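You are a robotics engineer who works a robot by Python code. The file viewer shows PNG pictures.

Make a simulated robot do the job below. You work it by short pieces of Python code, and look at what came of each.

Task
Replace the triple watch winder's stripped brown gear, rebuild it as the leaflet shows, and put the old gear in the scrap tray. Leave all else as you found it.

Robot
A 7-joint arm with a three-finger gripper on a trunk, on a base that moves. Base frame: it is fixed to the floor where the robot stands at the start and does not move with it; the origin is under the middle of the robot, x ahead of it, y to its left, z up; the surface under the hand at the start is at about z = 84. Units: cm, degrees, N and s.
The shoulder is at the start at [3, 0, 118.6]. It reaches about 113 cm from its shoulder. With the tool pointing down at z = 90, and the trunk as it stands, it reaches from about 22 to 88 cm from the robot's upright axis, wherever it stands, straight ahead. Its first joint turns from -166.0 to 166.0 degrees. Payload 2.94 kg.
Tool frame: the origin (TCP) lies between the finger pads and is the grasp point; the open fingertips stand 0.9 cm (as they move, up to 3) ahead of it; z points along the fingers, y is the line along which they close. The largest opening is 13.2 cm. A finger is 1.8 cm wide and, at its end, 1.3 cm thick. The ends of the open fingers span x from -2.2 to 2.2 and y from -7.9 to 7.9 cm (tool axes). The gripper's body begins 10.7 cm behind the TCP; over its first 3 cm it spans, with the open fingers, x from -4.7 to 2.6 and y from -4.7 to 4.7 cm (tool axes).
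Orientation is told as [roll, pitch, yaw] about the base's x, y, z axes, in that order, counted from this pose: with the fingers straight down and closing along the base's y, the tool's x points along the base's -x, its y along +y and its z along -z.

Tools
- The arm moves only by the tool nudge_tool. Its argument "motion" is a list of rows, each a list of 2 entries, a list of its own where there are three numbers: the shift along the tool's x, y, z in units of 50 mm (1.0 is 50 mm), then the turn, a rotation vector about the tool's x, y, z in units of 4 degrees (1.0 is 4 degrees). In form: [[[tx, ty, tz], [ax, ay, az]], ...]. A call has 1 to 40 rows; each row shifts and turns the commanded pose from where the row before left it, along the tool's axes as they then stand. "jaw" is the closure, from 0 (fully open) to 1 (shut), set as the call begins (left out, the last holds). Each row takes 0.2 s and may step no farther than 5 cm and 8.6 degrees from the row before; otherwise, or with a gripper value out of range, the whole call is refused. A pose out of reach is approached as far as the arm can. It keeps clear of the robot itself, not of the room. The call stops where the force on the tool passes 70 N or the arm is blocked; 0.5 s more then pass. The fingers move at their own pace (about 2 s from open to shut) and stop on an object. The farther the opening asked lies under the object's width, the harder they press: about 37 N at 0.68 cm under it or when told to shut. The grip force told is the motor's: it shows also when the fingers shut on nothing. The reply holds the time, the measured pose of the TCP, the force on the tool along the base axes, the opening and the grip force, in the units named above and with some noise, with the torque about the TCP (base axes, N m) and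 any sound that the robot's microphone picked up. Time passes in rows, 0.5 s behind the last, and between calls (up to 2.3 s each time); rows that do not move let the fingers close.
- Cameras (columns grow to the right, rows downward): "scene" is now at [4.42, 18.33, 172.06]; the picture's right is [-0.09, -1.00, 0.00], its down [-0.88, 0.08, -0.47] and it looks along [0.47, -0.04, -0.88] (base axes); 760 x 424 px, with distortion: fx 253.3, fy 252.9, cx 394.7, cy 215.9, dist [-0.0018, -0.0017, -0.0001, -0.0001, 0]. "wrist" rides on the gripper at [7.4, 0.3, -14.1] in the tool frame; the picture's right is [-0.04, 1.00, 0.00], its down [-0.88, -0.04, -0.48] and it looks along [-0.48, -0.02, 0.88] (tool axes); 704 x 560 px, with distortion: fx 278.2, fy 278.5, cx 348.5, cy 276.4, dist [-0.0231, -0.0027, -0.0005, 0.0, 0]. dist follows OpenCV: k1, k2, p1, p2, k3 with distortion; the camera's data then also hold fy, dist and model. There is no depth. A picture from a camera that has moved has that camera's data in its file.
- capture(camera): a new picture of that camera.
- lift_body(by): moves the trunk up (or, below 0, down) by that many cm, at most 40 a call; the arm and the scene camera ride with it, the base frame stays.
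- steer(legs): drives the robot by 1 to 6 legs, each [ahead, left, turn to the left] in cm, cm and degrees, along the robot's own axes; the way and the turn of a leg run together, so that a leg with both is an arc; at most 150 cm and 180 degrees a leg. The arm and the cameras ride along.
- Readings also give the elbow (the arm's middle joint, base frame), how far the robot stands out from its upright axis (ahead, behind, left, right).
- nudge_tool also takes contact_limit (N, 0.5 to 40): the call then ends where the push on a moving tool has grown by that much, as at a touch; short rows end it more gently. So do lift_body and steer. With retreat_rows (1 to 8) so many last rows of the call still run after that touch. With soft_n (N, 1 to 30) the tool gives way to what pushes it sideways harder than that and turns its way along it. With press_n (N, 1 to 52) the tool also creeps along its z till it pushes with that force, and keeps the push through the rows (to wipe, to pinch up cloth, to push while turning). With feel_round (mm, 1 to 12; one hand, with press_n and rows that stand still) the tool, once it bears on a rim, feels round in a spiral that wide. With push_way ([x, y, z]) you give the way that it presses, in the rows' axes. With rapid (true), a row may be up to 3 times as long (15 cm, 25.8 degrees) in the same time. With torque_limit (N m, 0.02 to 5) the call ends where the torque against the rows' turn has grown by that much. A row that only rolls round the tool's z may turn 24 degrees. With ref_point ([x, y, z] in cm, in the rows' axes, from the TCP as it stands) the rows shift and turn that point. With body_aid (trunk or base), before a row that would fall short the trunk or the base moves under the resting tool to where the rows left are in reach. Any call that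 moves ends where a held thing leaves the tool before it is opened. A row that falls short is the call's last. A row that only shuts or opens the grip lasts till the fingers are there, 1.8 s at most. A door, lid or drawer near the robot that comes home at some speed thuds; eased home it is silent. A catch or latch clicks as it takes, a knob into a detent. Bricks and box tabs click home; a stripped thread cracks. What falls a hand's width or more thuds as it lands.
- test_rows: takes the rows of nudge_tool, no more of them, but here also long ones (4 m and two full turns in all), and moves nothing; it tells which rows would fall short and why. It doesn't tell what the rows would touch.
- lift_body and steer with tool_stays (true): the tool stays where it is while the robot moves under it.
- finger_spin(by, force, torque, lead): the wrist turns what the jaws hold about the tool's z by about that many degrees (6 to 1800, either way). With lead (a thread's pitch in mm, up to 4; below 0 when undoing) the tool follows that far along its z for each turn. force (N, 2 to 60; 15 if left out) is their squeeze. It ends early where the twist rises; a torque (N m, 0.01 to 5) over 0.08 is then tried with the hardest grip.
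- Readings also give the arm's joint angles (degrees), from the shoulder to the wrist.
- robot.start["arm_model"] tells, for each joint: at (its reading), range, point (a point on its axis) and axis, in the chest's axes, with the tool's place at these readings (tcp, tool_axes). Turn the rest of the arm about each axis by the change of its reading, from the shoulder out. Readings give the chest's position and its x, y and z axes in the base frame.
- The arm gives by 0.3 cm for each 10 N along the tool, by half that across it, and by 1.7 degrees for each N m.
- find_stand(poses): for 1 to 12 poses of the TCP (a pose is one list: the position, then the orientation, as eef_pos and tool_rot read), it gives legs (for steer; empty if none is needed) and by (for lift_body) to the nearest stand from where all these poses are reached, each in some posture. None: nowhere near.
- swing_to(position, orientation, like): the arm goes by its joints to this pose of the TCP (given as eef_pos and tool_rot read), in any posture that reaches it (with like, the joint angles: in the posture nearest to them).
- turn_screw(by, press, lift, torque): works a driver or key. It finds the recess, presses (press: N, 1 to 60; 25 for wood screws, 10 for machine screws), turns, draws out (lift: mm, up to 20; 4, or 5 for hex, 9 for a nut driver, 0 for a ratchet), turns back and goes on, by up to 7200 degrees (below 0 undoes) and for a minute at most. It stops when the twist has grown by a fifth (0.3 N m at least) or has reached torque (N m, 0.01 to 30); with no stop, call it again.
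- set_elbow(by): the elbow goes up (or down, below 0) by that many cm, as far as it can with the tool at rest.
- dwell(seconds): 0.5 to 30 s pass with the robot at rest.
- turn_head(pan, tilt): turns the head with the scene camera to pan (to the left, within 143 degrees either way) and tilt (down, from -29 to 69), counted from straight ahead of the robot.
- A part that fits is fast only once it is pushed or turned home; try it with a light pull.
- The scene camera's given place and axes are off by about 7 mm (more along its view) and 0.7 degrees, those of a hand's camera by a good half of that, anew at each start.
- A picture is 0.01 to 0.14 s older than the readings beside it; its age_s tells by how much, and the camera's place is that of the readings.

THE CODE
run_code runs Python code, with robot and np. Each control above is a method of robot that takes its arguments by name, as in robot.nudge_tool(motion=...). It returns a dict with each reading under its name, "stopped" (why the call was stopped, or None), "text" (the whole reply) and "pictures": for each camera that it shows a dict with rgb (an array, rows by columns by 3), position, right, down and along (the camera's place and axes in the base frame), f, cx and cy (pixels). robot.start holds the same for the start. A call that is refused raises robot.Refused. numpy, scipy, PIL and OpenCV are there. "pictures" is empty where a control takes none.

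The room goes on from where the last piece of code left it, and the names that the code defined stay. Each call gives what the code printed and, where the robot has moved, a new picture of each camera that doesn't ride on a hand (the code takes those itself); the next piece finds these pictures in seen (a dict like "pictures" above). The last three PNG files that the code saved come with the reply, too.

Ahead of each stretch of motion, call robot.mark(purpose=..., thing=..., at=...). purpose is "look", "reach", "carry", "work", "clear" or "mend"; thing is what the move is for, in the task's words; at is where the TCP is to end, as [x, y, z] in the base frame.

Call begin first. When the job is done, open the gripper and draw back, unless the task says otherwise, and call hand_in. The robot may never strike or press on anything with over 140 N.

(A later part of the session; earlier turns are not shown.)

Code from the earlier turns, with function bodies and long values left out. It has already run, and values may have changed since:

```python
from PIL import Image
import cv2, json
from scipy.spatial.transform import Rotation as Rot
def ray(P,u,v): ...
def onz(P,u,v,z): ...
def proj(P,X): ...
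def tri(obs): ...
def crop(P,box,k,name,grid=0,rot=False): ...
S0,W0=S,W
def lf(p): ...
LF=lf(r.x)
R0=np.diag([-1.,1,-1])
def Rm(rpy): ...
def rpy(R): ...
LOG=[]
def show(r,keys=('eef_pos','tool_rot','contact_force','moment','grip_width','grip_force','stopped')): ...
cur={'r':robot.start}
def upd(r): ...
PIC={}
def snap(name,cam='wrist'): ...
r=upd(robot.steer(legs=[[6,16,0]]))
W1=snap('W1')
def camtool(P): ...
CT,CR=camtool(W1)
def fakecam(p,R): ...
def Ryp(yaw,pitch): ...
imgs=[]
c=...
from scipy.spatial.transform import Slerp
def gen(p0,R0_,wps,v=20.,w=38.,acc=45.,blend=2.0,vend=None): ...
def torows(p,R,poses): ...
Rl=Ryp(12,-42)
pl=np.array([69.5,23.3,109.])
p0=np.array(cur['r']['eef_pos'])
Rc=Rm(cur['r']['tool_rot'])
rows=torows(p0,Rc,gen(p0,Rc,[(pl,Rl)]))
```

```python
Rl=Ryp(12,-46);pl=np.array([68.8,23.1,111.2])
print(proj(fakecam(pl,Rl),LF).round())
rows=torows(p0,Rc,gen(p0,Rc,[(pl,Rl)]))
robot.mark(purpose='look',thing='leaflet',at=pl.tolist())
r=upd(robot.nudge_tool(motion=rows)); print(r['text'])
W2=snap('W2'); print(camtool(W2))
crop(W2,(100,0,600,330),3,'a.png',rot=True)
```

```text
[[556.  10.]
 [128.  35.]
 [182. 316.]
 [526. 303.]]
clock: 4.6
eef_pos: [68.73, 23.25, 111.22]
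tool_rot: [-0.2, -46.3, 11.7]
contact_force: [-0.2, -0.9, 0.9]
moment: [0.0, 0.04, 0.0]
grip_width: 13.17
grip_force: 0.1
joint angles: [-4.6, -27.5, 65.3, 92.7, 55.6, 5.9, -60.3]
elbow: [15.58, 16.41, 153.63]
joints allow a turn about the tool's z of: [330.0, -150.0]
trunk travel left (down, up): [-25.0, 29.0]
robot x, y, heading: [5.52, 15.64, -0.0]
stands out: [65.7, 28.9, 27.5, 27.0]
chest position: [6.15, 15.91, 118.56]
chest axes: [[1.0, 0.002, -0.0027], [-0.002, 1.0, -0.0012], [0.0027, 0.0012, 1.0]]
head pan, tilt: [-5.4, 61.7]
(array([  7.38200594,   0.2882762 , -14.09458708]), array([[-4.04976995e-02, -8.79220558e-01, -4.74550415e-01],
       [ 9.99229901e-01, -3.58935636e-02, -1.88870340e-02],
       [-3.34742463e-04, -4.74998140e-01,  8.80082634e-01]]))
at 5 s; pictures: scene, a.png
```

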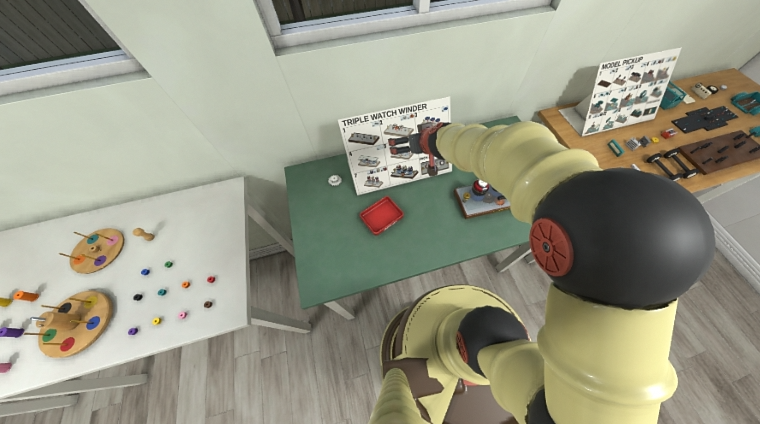

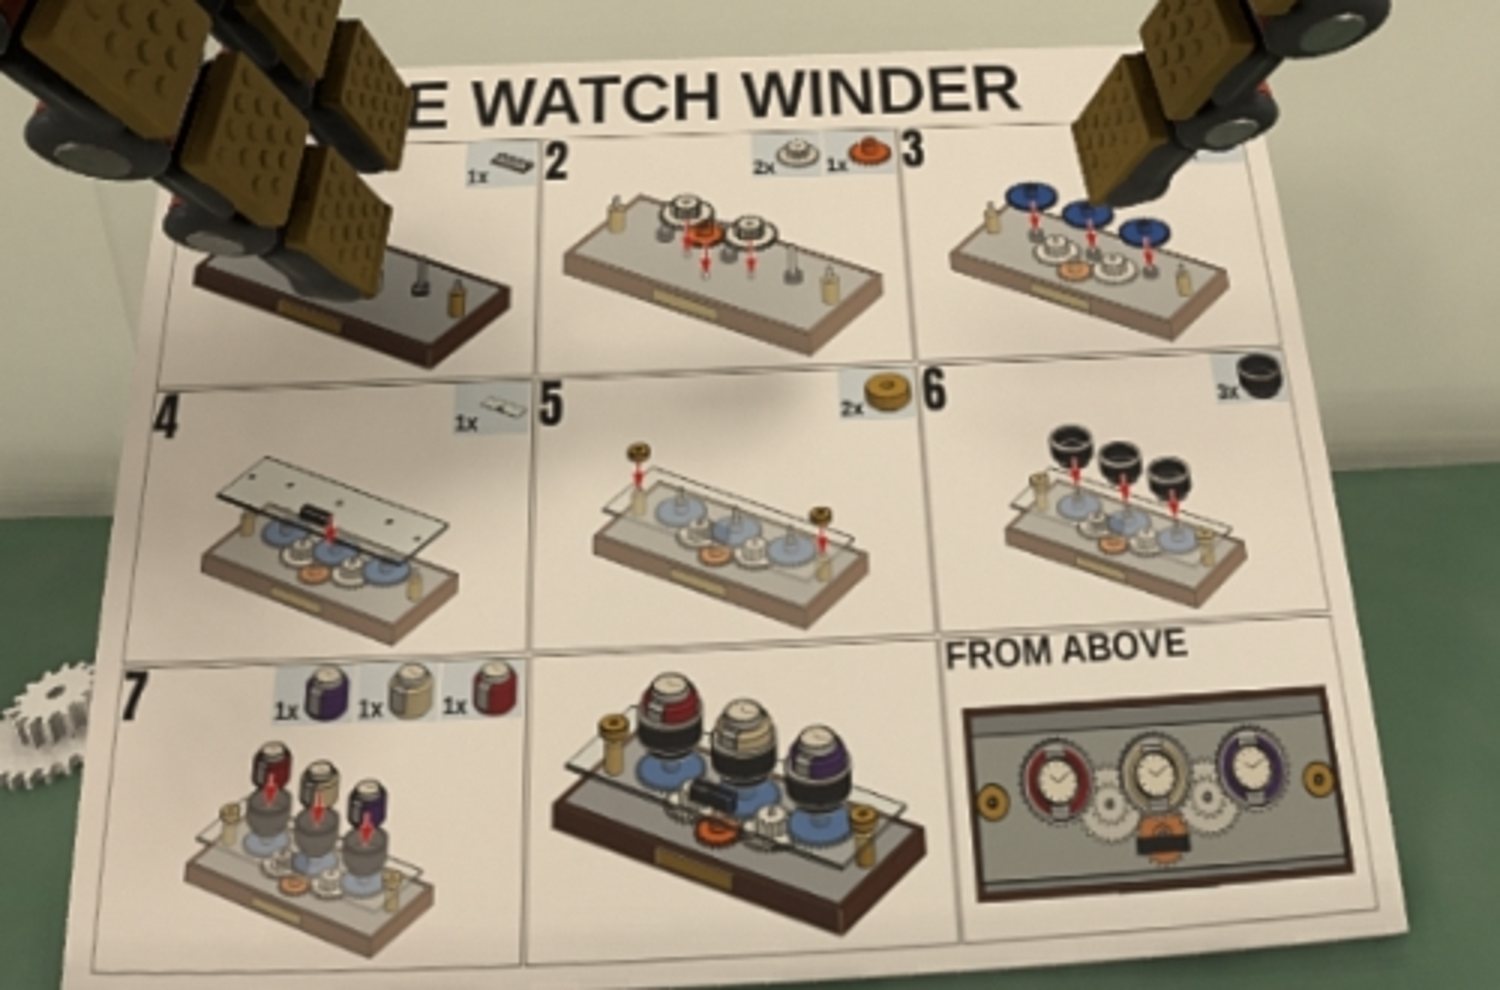

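```python
def snapn(name,n=6,cam='wrist'):
    P=snap(name,cam);acc=[P['rgb'].astype(float)]
    for i in range(n-1): acc.append(robot.capture(camera=cam)['pictures'][cam]['rgb'].astype(float))
    P['rgb']=np.clip(np.mean(acc,0)+.5,0,255).astype(np.uint8);return P
W2=snapn('W2',8)
crop(W2,(170,205,430,295),7,'a.png',rot=True)
crop(W2,(170,115,430,215),7,'b.png',rot=True)
crop(W2,(130,5,430,125),6,'c.png',rot=True)
```

```text
at 5 s; pictures: a.png, b.png, c.png
```

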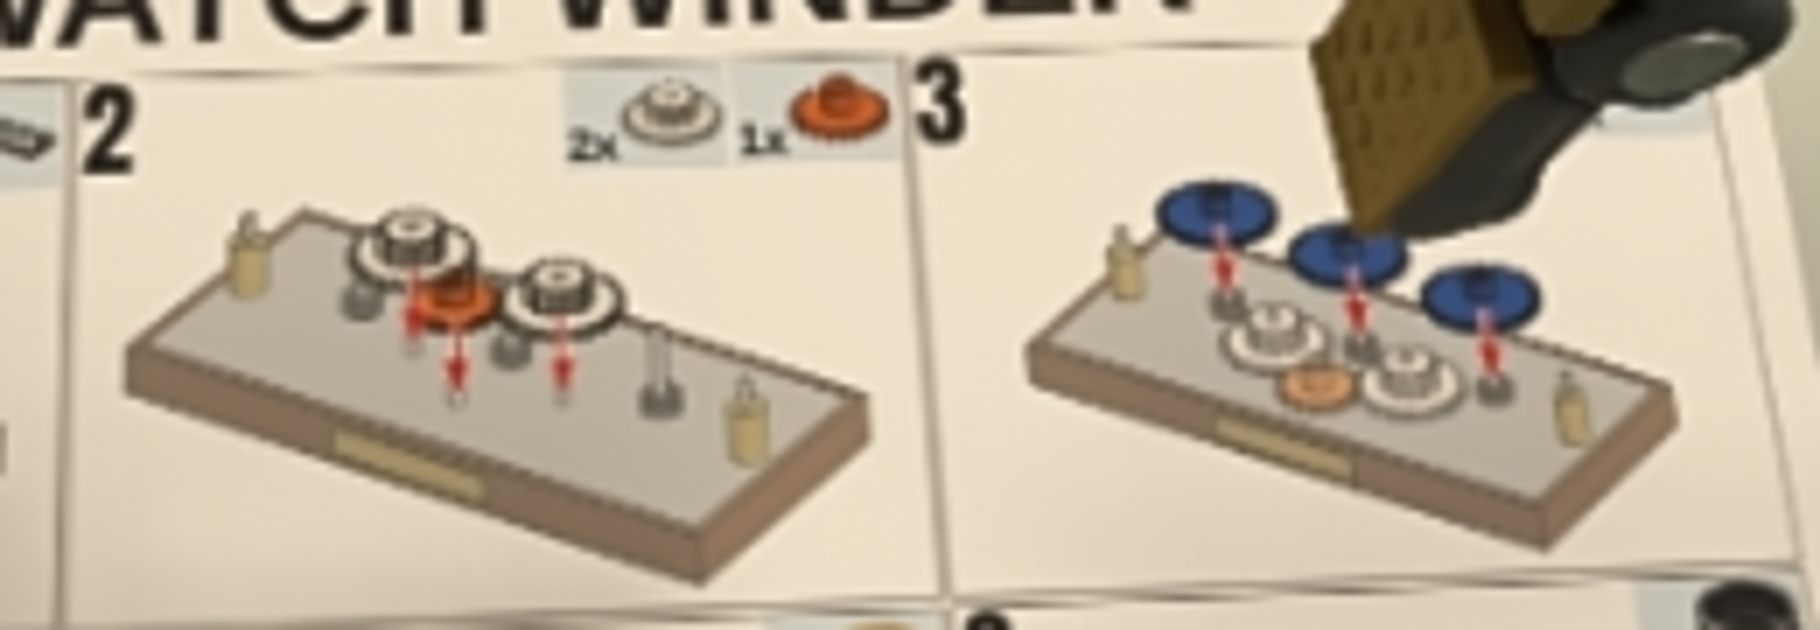

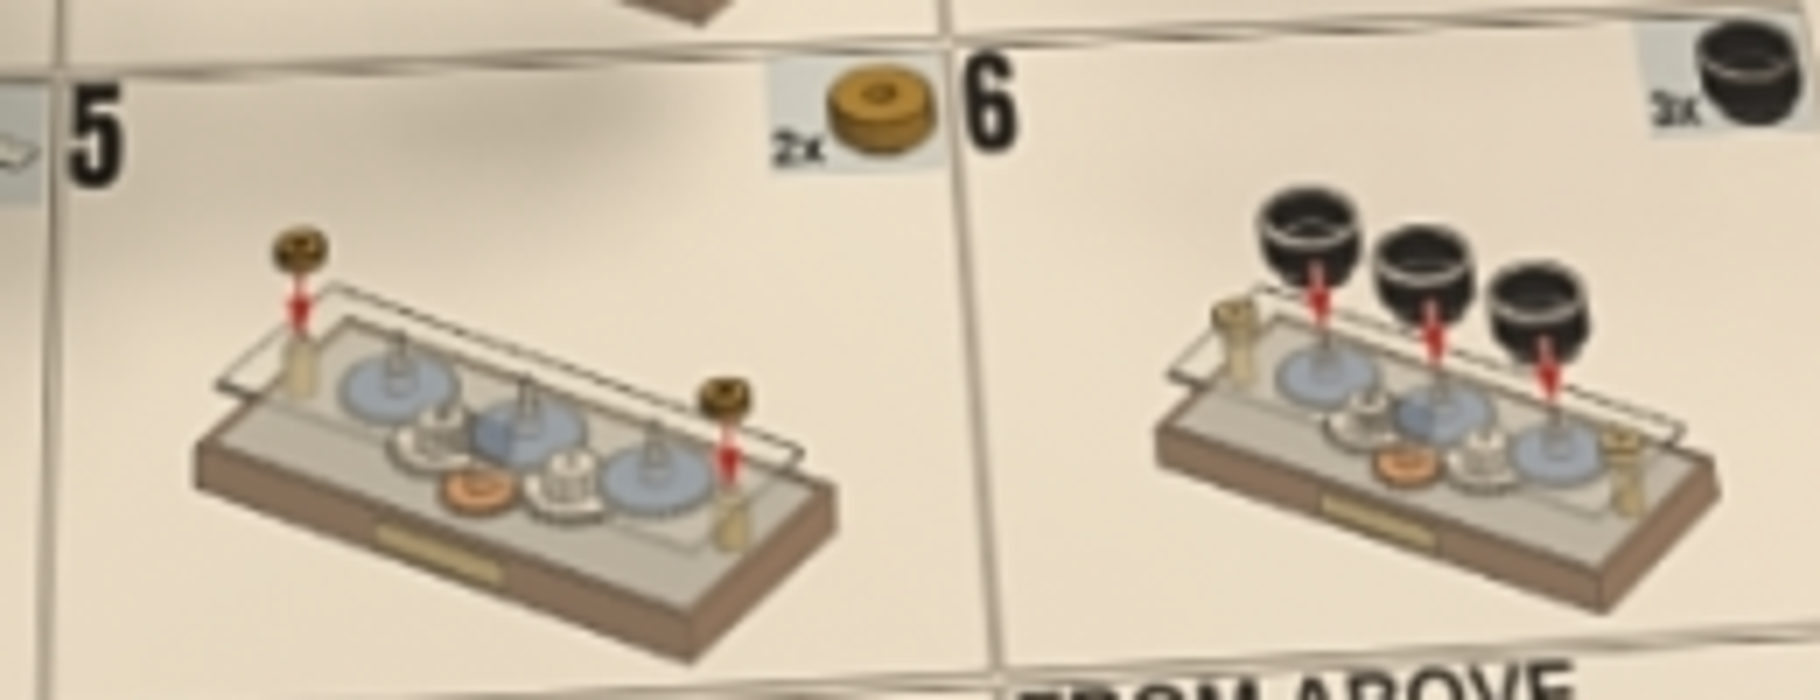

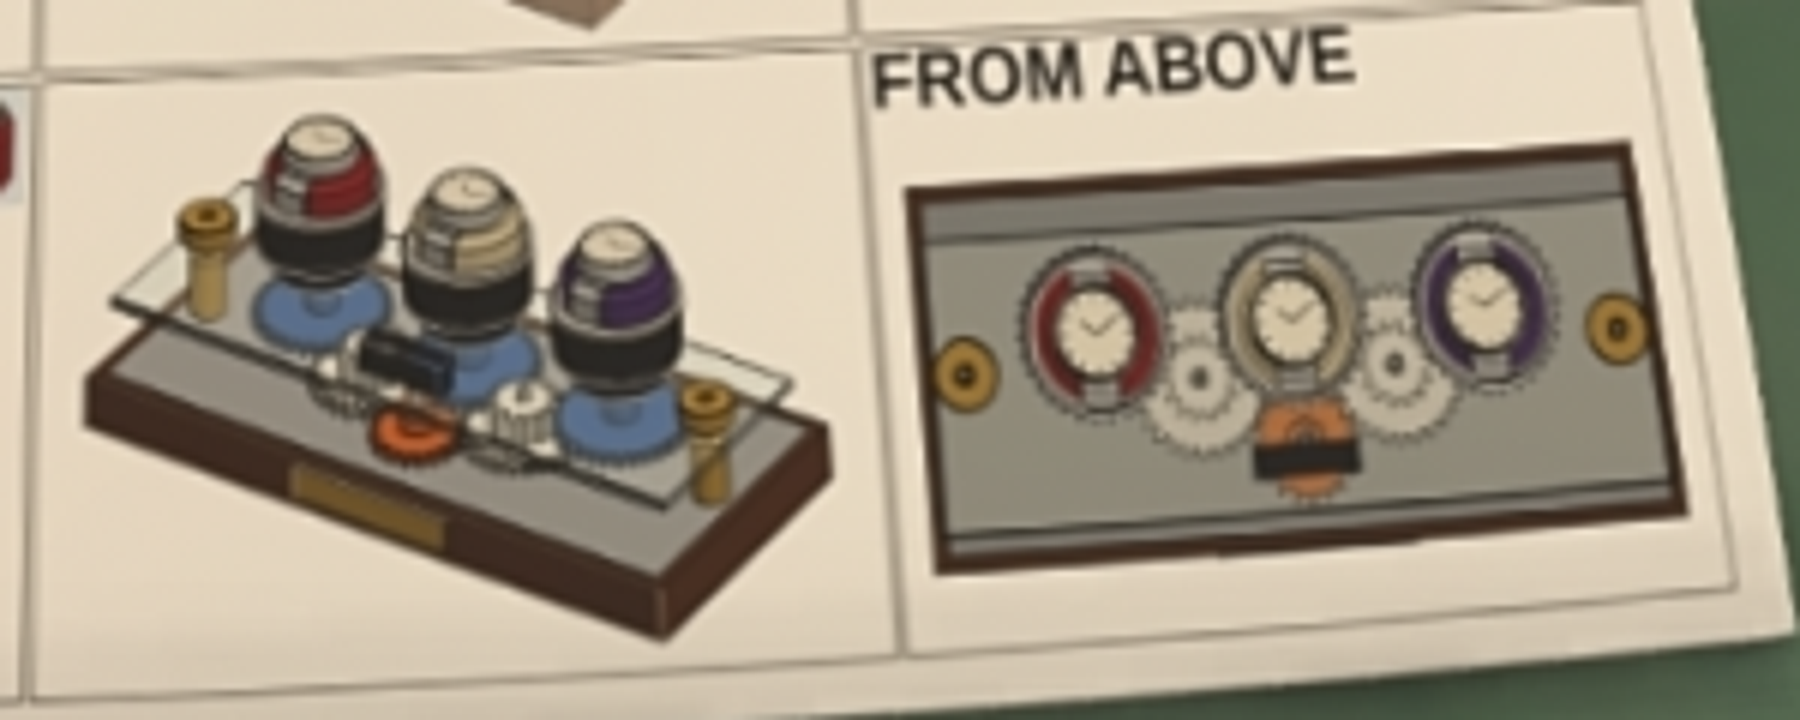

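```python
def uv(box,k,x,y): return (box[0]+x/k-.5, box[1]+y/k-.5)
b0=(270,215);b1=(150,175)
pts={'cream':((848,773),(685,785)),'red':((1270,712),(1125,716)),'nutR':((196,664),(115,699)),
'brown':((958,464),(927,487)),'white':((602,514),(567,547)),
'plateFR':((100,342),(40,361)),'handleTR':((678,425),(562,432)),'handleTL':((885,396),(789,402))}
X={}
for n,(a,b) in pts.items():
    X[n],res=tri([(W0,*uv(b0,6,*a)),(W1,*uv(b1,6,*b))]);print(n,X[n].round(2),res)
print('table corner',tri([(W0,121,203),(S0,549,211)]))
print('purple',onz(W0,*uv(b0,6,443,829),X['cream'][2]))
print('nutL',onz(W1,*uv(b1,6,1393,483),X['nutR'][2]))
zp=X['plateFR'][2]
print('plateFL',onz(W1,*uv(b1,6,1391,103),zp),'plateBL',onz(W1,*uv(b1,6,1457,640),zp),'plateBR',onz(W0,*uv(b0,6,240,748),zp))
print('outer',onz(W1,*uv(b1,6,20,350),zp),onz(W1,*uv(b1,6,1415,75),zp),onz(W1,*uv(b1,6,1485,650),zp))
# rectify leaflet
Wl=W2
c=np.array([[1500-1408,990-932],[0,0]])
im=Image.fromarray(W2['rgb']).rotate(180); im.save('a.png')
```

```text
cream [ 61.99 -10.35  96.05] [0.02 0.02]
red [60.87 -2.35 96.03] [0.02 0.02]
nutR [ 62.5  -23.84  91.31] [0. 0.]
brown [59.44 -6.67 89.  ] [0.02 0.02]
white [ 60.61 -14.63  88.74] [0.01 0.01]
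plateFR [ 56.54 -25.93  87.02] [0.04 0.04]
handleTR [ 57.07 -13.19  90.95] [0.04 0.04]
handleTL [56.83 -8.83 90.49] [0.03 0.03]
table corner (array([ 46.39071005, -45.46281241,  86.60307713]), array([0.13, 0.13]))
purple [ 63.11862228 -18.29535762  96.04523001]
nutL [58.70142889  2.80453491 91.30937248]
plateFL [52.39138797  3.12793519 87.0175418 ] plateBL [64.66811791  4.82614363 87.0175418 ] plateBR [ 68.66511637 -24.07658631  87.0175418 ]
outer [ 56.24007397 -26.25118133  87.0175418 ] [51.87010253  3.59399209 87.0175418 ] [64.96348181  5.48905721 87.0175418 ]
at 5 s; pictures: a.png
```

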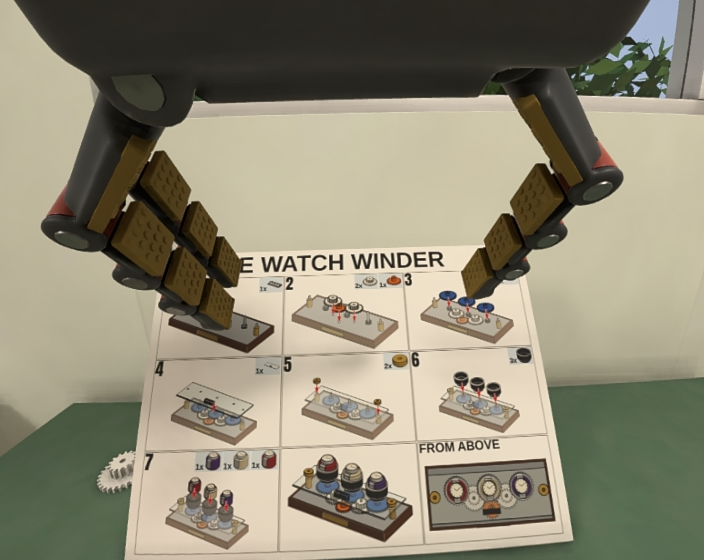

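```python
YW=8.05
ef=np.array([np.cos(np.radians(YW)),np.sin(np.radians(YW)),0]);el=np.array([-ef[1],ef[0],0])
O=np.array([61.99,-10.35,0])
def loc(p): d=np.array(p)-O; return np.array([d@ef,d@el,d[2]])
def glo(a,b,z): return O+a*ef+b*el+np.array([0,0,z])
for n in X: print(n,loc(X[n]).round(2))
for p in ([58.70,2.80,91.3],[52.39,3.13,87],[64.67,4.83,87],[68.67,-24.08,87],[56.24,-26.25,87],[51.87,3.59,87],[64.96,5.49,87]): print(loc(p).round(2))
# top view corners in the rotated crop c (box 130,5,430,125,k6)
def unrot(box,k,x,y):
    Wd=(box[2]-box[0])*k;H=(box[3]-box[1])*k
    return uv(box,k,Wd-x,H-y)
bx=(130,5,430,125)
src=np.array([unrot(bx,6,*q) for q in [(906,187),(1631,140),(1690,516),(936,576)]],np.float32)
K=np.array([[W2['f'],0,W2['cx']],[0,W2['fy'],W2['cy']],[0,0,1]])
und=cv2.undistort(W2['rgb'],K,W2['dist']);srcu=cv2.undistortPoints(src[None],K,W2['dist'],P=K)[0]
sc=50;Lw,Dw=30.3,13.2
dst=np.array([[0,0],[Lw*sc,0],[Lw*sc,Dw*sc],[0,Dw*sc]],np.float32)+40
Hh=cv2.getPerspectiveTransform(srcu,dst)
top=cv2.warpPerspective(und,Hh,(int(Lw*sc)+80,int(Dw*sc)+80),flags=cv2.INTER_CUBIC)
Image.fromarray(top).save('a.png')
crop(W1,(440,210,680,430),5,'b.png',10)
crop(W1,(70,240,270,440),5,'c.png',10)
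```

```text
cream [ 0.    0.   96.05]
red [1.000e-02 8.080e+00 9.603e+01]
nutR [ -1.38 -13.43  91.31]
brown [-2.01  4.   89.  ]
white [-1.97 -4.05 88.74]
plateFR [ -7.58 -14.66  87.02]
handleTR [-5.27 -2.13 90.95]
handleTL [-4.89  2.23 90.49]
[-1.42 13.48 91.3 ]
[-7.62 14.69 87.  ]
[ 4.78 14.66 87.  ]
[  4.69 -14.53  87.  ]
[ -7.92 -14.94  87.  ]
[-8.07 15.22 87.  ]
[ 5.16 15.27 87.  ]
Traceback (most recent call last):
  File "code10", line 19, in <module>
    Hh=cv2.getPerspectiveTransform(srcu,dst)
cv2.error: OpenCV(4.12.0) /io/opencv/modules/imgproc/src/imgwarp.cpp:3565: error: (-215:Assertion failed) src.checkVector(2, CV_32F) == 4 && dst.checkVector(2, CV_32F) == 4 in function 'getPerspectiveTransform'
at 5 s; pictures: none, as the robot has not moved
```

```python
Hh=cv2.getPerspectiveTransform(srcu.astype(np.float32),dst.astype(np.float32))
top=cv2.warpPerspective(und,Hh,(int(Lw*sc)+80,int(Dw*sc)+80),flags=cv2.INTER_CUBIC)
Image.fromarray(top).save('a.png')
crop(W1,(440,210,680,430),5,'b.png',10)
crop(W1,(70,240,270,440),5,'c.png',10)
```

```text
Traceback (most recent call last):
  File "code11", line 2, in <module>
    Hh=cv2.getPerspectiveTransform(srcu.astype(np.float32),dst.astype(np.float32))
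cv2.error: OpenCV(4.12.0) /io/opencv/modules/imgproc/src/imgwarp.cpp:3565: error: (-215:Assertion failed) src.checkVector(2, CV_32F) == 4 && dst.checkVector(2, CV_32F) == 4 in function 'getPerspectiveTransform'
at 5 s; pictures: none, as the robot has not moved
```

```python
srcu=cv2.undistortPoints(src.reshape(-1,1,2),K,W2['dist'],P=K).reshape(-1,2)
Hh=cv2.getPerspectiveTransform(srcu.astype(np.float32),dst.astype(np.float32))
top=cv2.warpPerspective(und,Hh,(int(Lw*sc)+80,int(Dw*sc)+80),flags=cv2.INTER_CUBIC)
Image.fromarray(top).save('a.png')
crop(W1,(440,210,680,430),5,'b.png',10)
crop(W1,(70,240,270,440),5,'c.png',10)
```

```text
at 5 s; pictures: a.png, b.png, c.png
```

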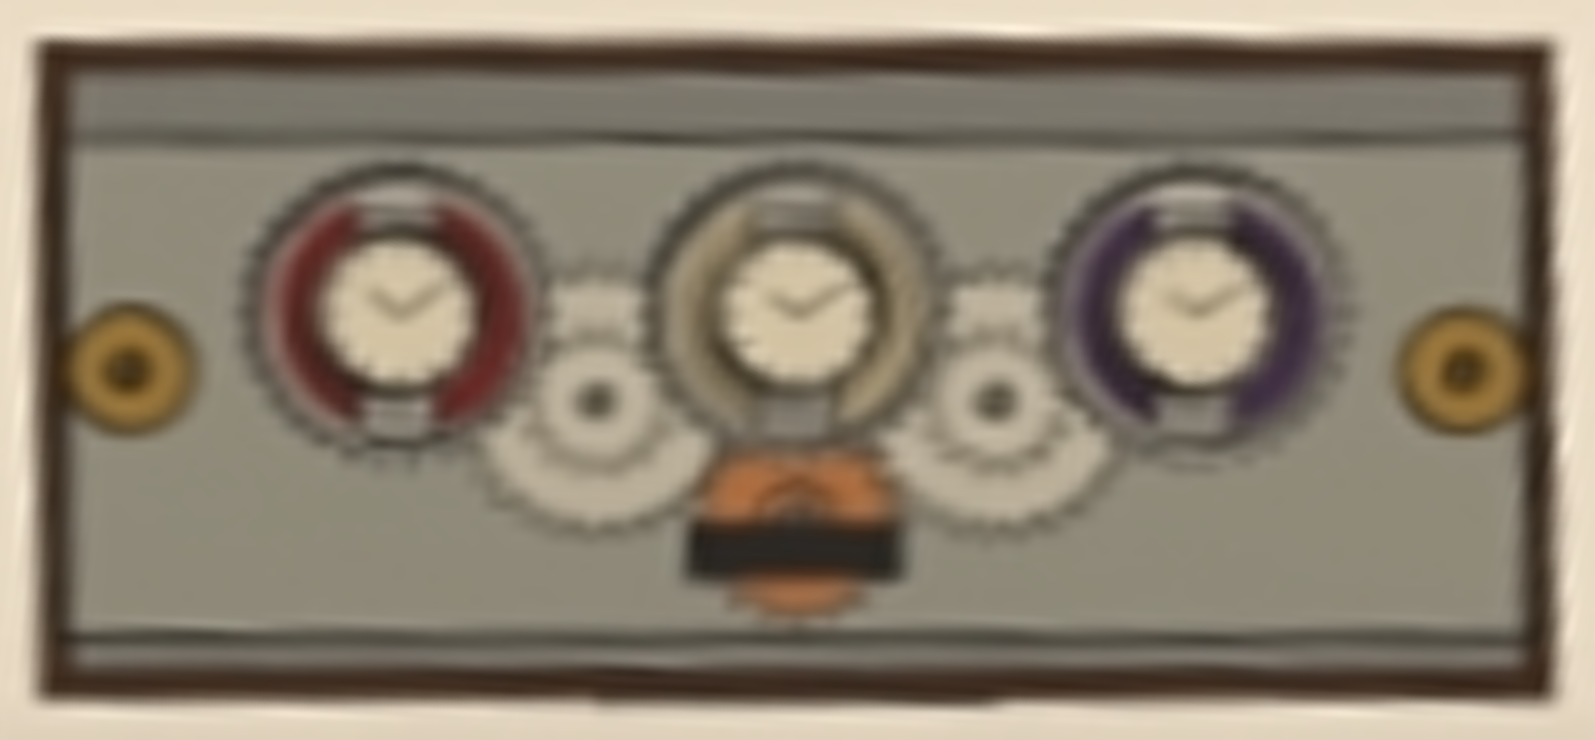

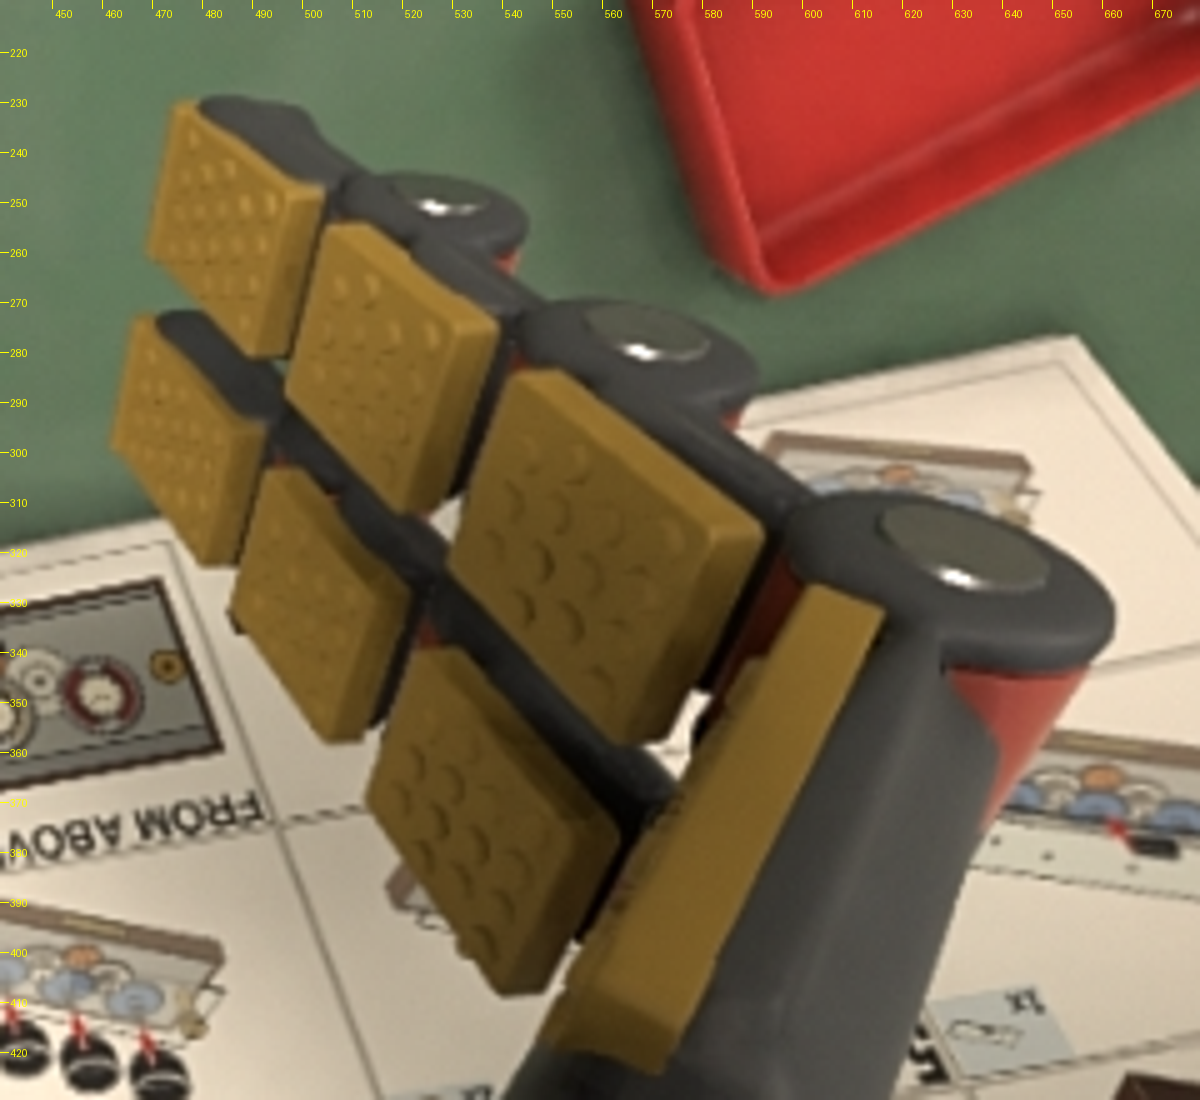

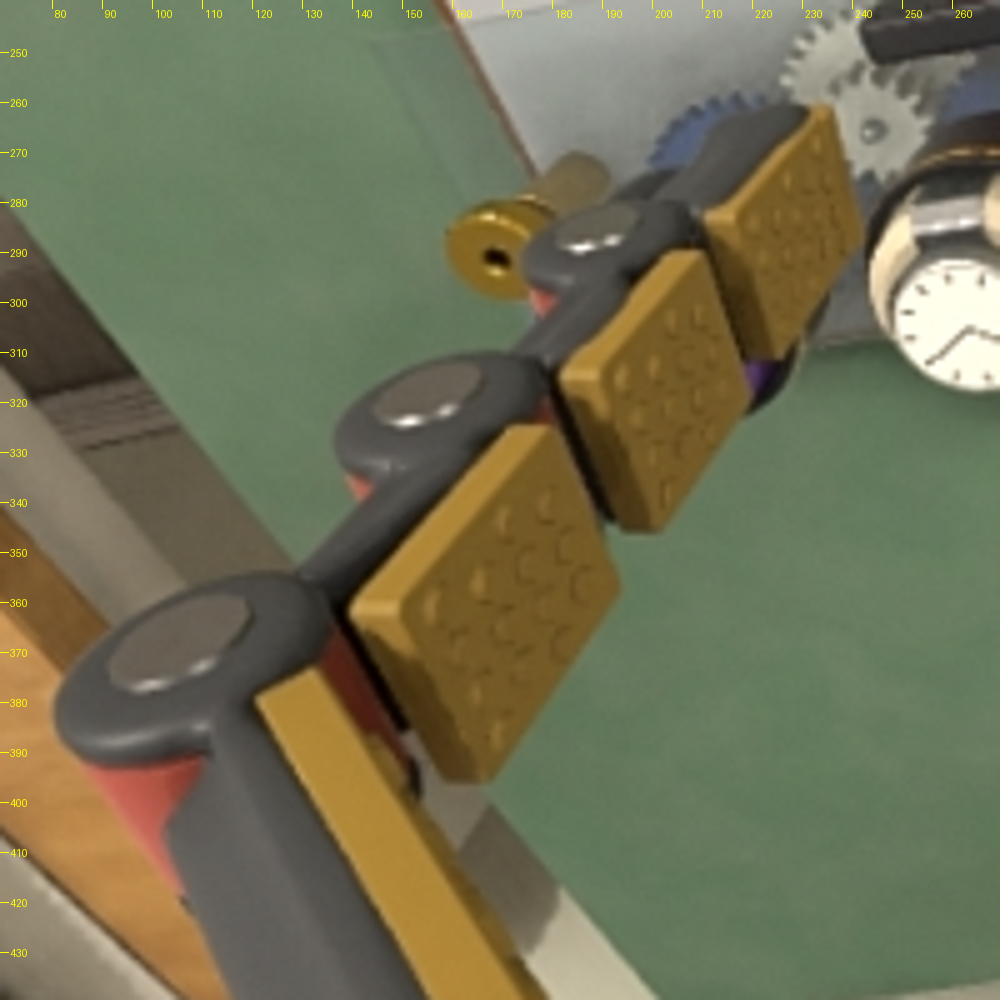

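```python
cts=np.array([camtool(PIC[k])[0] for k in('W0','W1','W2')]);print(cts)
CT=np.array([7.4,0.3,-14.08])
CR=Rot.from_matrix([camtool(PIC[k])[1] for k in('W0','W1','W2')]).mean().as_matrix()
def toolcam():
    P=dict(W1);P['position']=CT.copy();P['right'],P['down'],P['along']=CR.T;return P
def ony(u,v,y):
    P=toolcam();d=ray(P,u,v);return P['position']+d*(y-P['position'][1])/d[1]
for q in [(474,230),(468.5,260),(466,273),(461.5,298),(494,250),(488.5,280),(486,295),(480,322)]: print(q,ony(*q,6.585).round(2))
for q in [(235,261.5),(242.5,286),(216.5,283),(225,311)]: print(q,ony(*q,-6.585).round(2))
from PIL import ImageDraw
def circ(c,r,n=48): t=np.linspace(0,2*np.pi,n+1); return np.array(c)+np.stack([r*np.cos(t),r*np.sin(t),0*t],1)
def overlay(P,box,k,curves,name,grid=10):
    crop(P,box,k,name,grid);im=Image.open(name);d=ImageDraw.Draw(im)
    cols=['cyan','magenta','lime','yellow','red','white']
    for i,c in enumerate(curves):
        q=(proj(P,c)-np.array(box[:2])+.5)*k
        if len(q)==1: x,y=q[0];d.line([x-6,y,x+6,y],fill=cols[i%6]);d.line([x,y-6,x,y+6],fill=cols[i%6])
        else: d.line([tuple(p) for p in q],fill=cols[i%6],width=1)
    im.save(name)
def rect(a0,a1,b0,b1,z): return np.array([glo(a0,b0,z),glo(a1,b0,z),glo(a1,b1,z),glo(a0,b1,z),glo(a0,b0,z)])
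cv=[]
for b in(8.05,0,-8.05): cv+=[circ(glo(0,b,93.3),2.65),circ(glo(0,b,91.2),2.6),circ(glo(0,b,88.3),3.15)]
for b in(13.45,-13.45): cv+=[circ(glo(-1.3,b,91.7),1.3),circ(glo(-1.3,b,90.5),1.3),circ(glo(-1.3,b,87),.75)]
cv+=[rect(-5.5,-4.3,-2.15,2.15,91.8),rect(-6.6,3.5,-15,15,90.3),rect(-8,5.1,-15.15,15.15,84.5)]
overlay(W0,(270,215,520,385),6,cv,'a.png');overlay(W1,(150,175,410,330),6,cv,'b.png')
```

```text
[[  7.40401069   0.2928801  -14.03709895]
 [  7.38738344   0.56561809 -14.11429921]
 [  7.38200594   0.2882762  -14.09458708]]
(474, 230) [ 2.41  6.58 -0.34]
(468.5, 260) [ 0.68  6.58 -0.31]
(466, 273) [-0.14  6.58 -0.28]
(461.5, 298) [-1.81  6.59 -0.28]
(494, 250) [ 2.27  6.58 -2.66]
(488.5, 280) [ 0.79  6.58 -2.75]
(486, 295) [ 0.01  6.58 -2.83]
(480, 322) [-1.6   6.58 -2.84]
(235, 261.5) [ 0.8  -6.58  0.47]
(242.5, 286) [-0.93 -6.58  0.62]
(216.5, 283) [ 0.83 -6.58 -2.09]
(225, 311) [-0.86 -6.58 -2.11]
at 5 s; pictures: a.png, b.png
```

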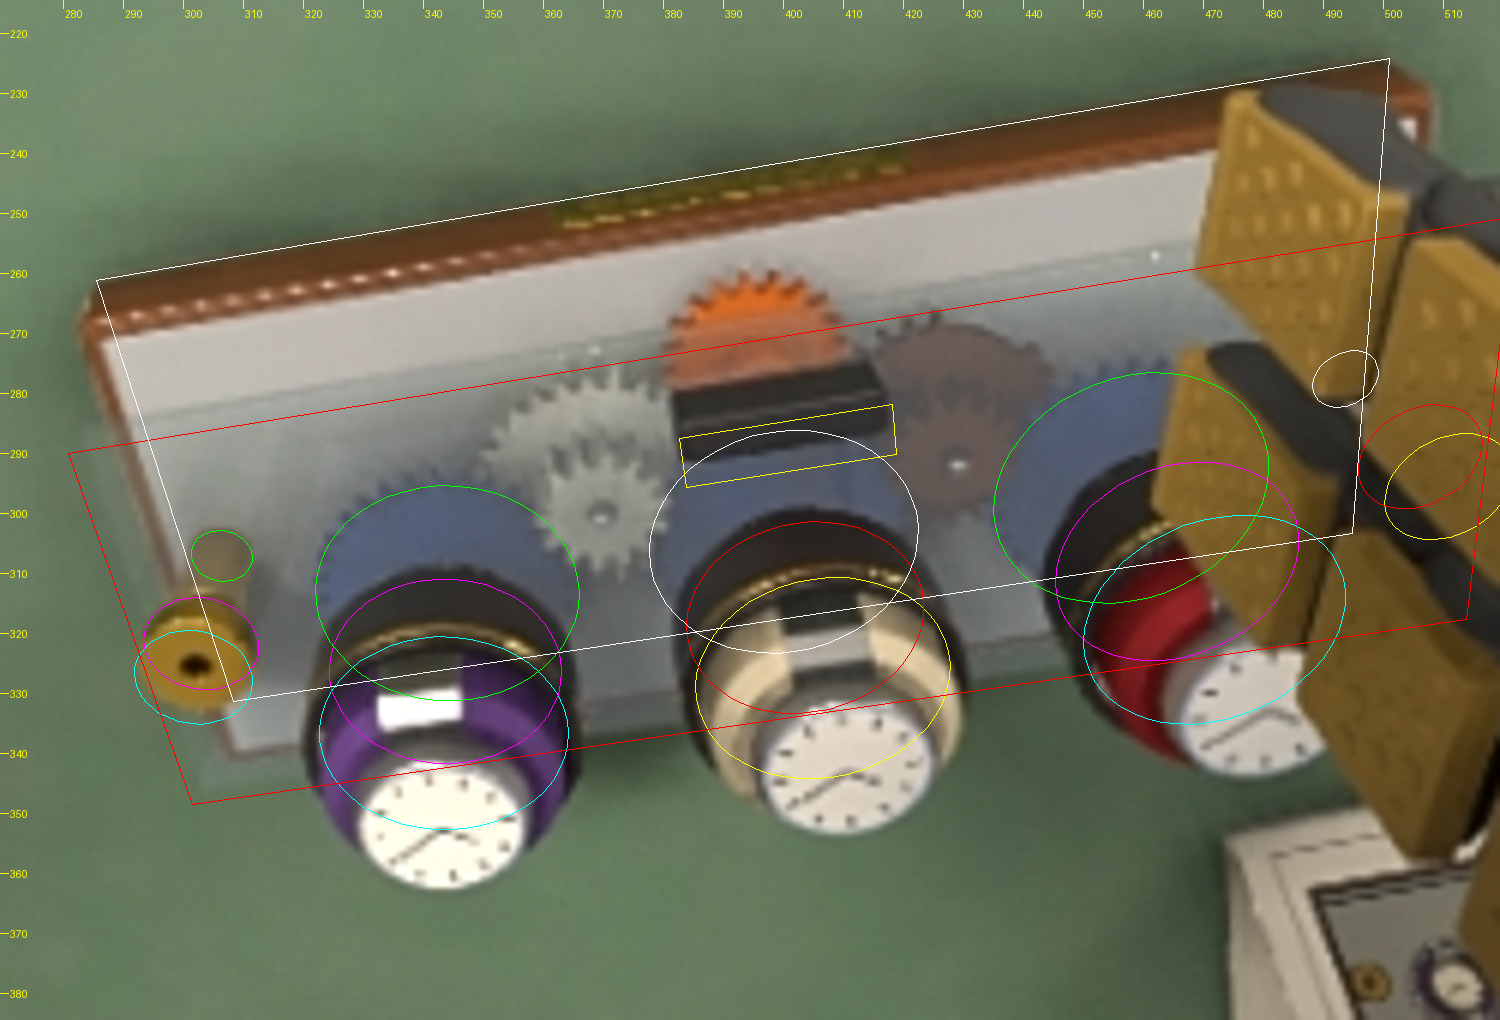

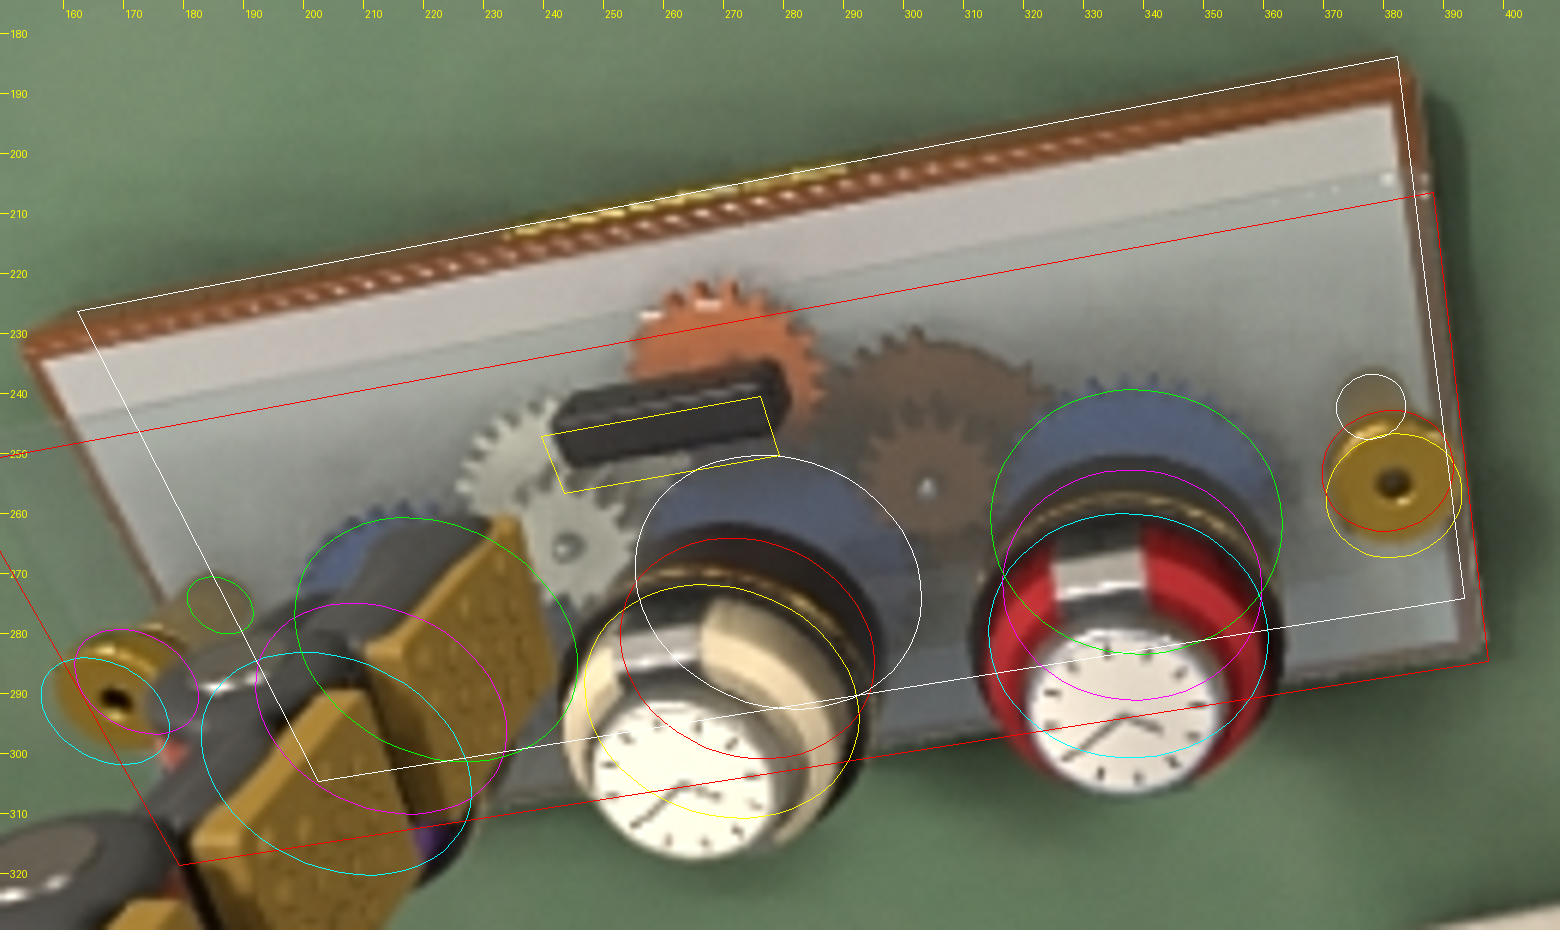

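```python
def posecam(P):
    M=np.stack([P['right'],P['down'],P['along']],1);U,_,Vt=np.linalg.svd(M);M=U@Vt
    R=M@CR.T;return P['position']-R@CT,R
def pose(): return posecam(robot.capture(camera='wrist')['pictures']['wrist'])
DIFF=[]
def report(r):
    p,R=pose();DIFF.append((R.T@(np.array(r['eef_pos'])-p),np.degrees(Rot.from_matrix(R.T@Rm(r['tool_rot'])).as_rotvec())))
    print('t',r['clock'],'p',p.round(2),'loc',loc(p).round(2),'rpy',rpy(R).round(2),'F',r['contact_force'],'M',r['moment'],'w',r['grip_width'],'g',r['grip_force'],'stop',r['stopped'])
    known=('clock','eef_pos','tool_rot','contact_force','moment','grip_width','grip_force','joint angles','elbow','joints allow','trunk travel','robot x','stands out','chest','head pan')
    for l in r['text'].split('\n'):
        if not l.startswith(known): print('   ',l)
def go(wps,jaw=None,still=0,start=None,test=False,kw={},**g):
    p,R=pose() if start is None else start
    rows=torows(p,R,gen(p,R,wps,**g))+[[[0,0,0],[0,0,0]]]*still
    if test: print(len(rows),robot.test_rows(motion=rows)['text']);return
    k=dict(kw)
    if jaw is not None: k['jaw']=float(jaw)
    r=upd(robot.nudge_tool(motion=rows,**k));report(r);return r
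RG=Ryp(YW-90,0)
tgt=glo(0,8.07,104)
go([(tgt,RG)],test=True)
robot.mark(purpose='reach',thing='cup with the red watch',at=tgt.tolist())
r=go([(tgt,RG)],jaw=0.38);print(tgt,r['joint angles'])
W3=snapn('W3');Image.fromarray(W3['rgb']).resize((1408,1120),Image.BICUBIC).save('a.png')
```

```text
17 every row is in reach
t 9.9 p [ 60.97  -2.46 104.1 ] loc [9.000e-02 7.960e+00 1.041e+02] rpy [ -0.38   0.18 -81.67] F [0.3, -0.3, 0.2] M [0.01, -0.03, 0.02] w 8.16 g 0.1 stop None
[ 60.85989964  -2.35951984 104.        ] [19.7, 1.1, 45.9, 80.6, 0.0, 52.6, 62.1]
at 10 s; pictures: scene, a.png
```

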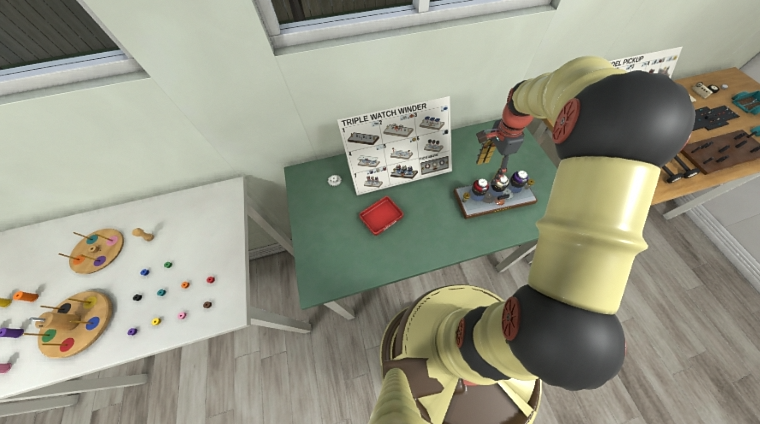

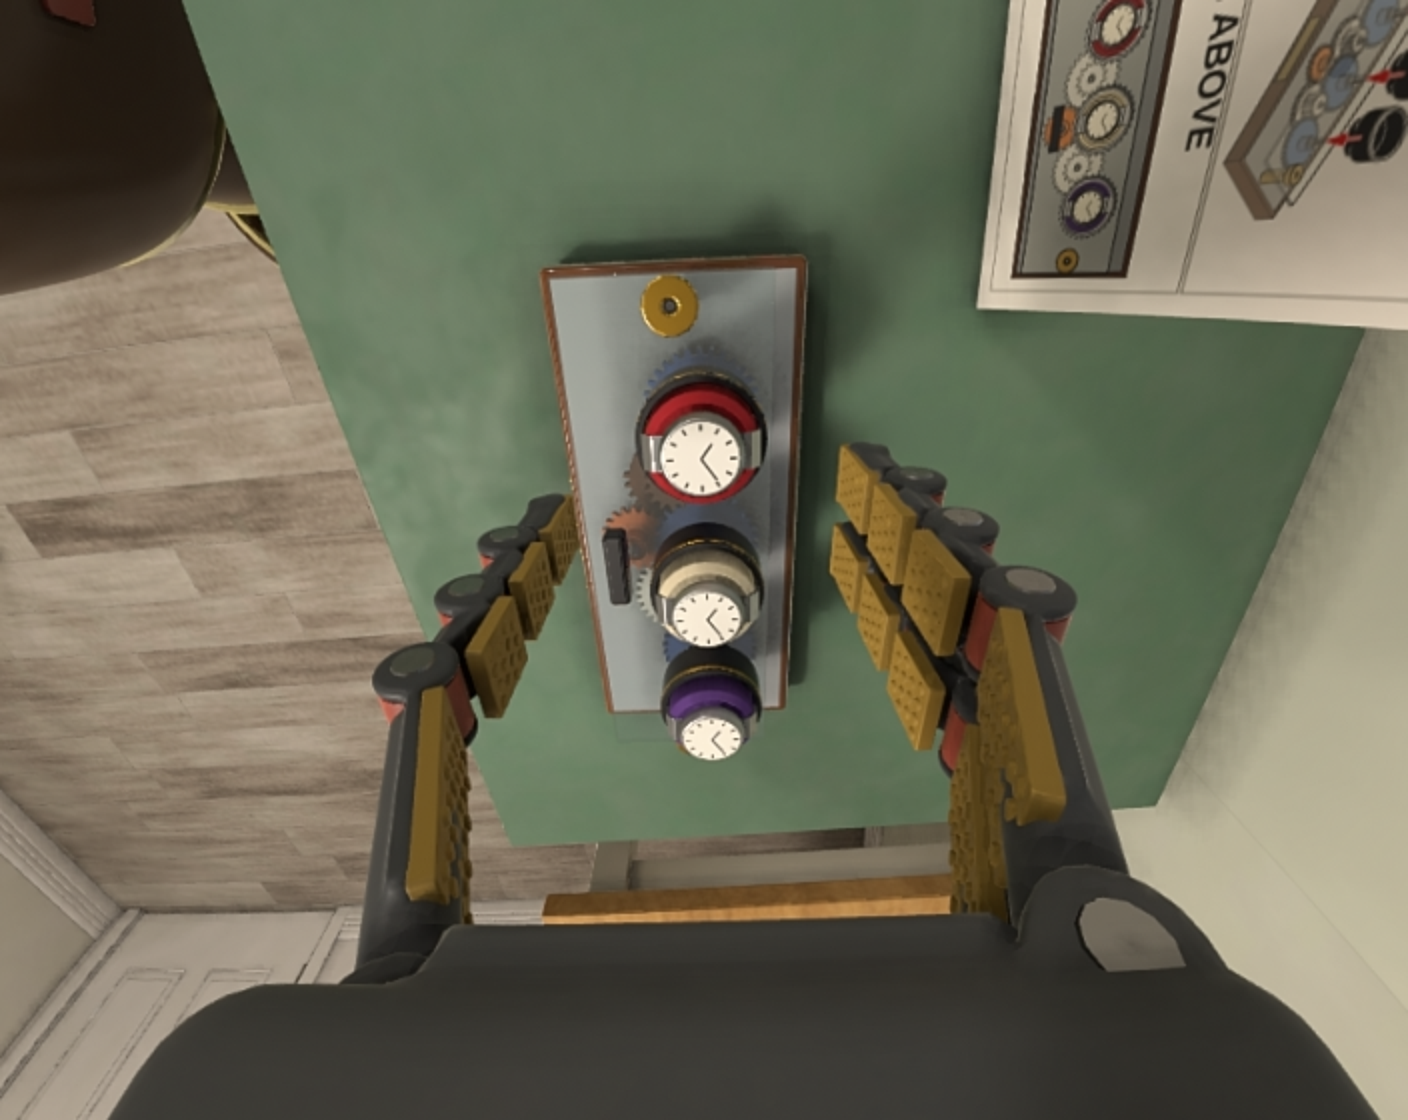

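```python
crop(W3,(260,120,450,270),8,'a.png',10)
crop(W3,(260,240,450,390),8,'b.png',10)
```

```text
at 10 s; pictures: a.png, b.png
```

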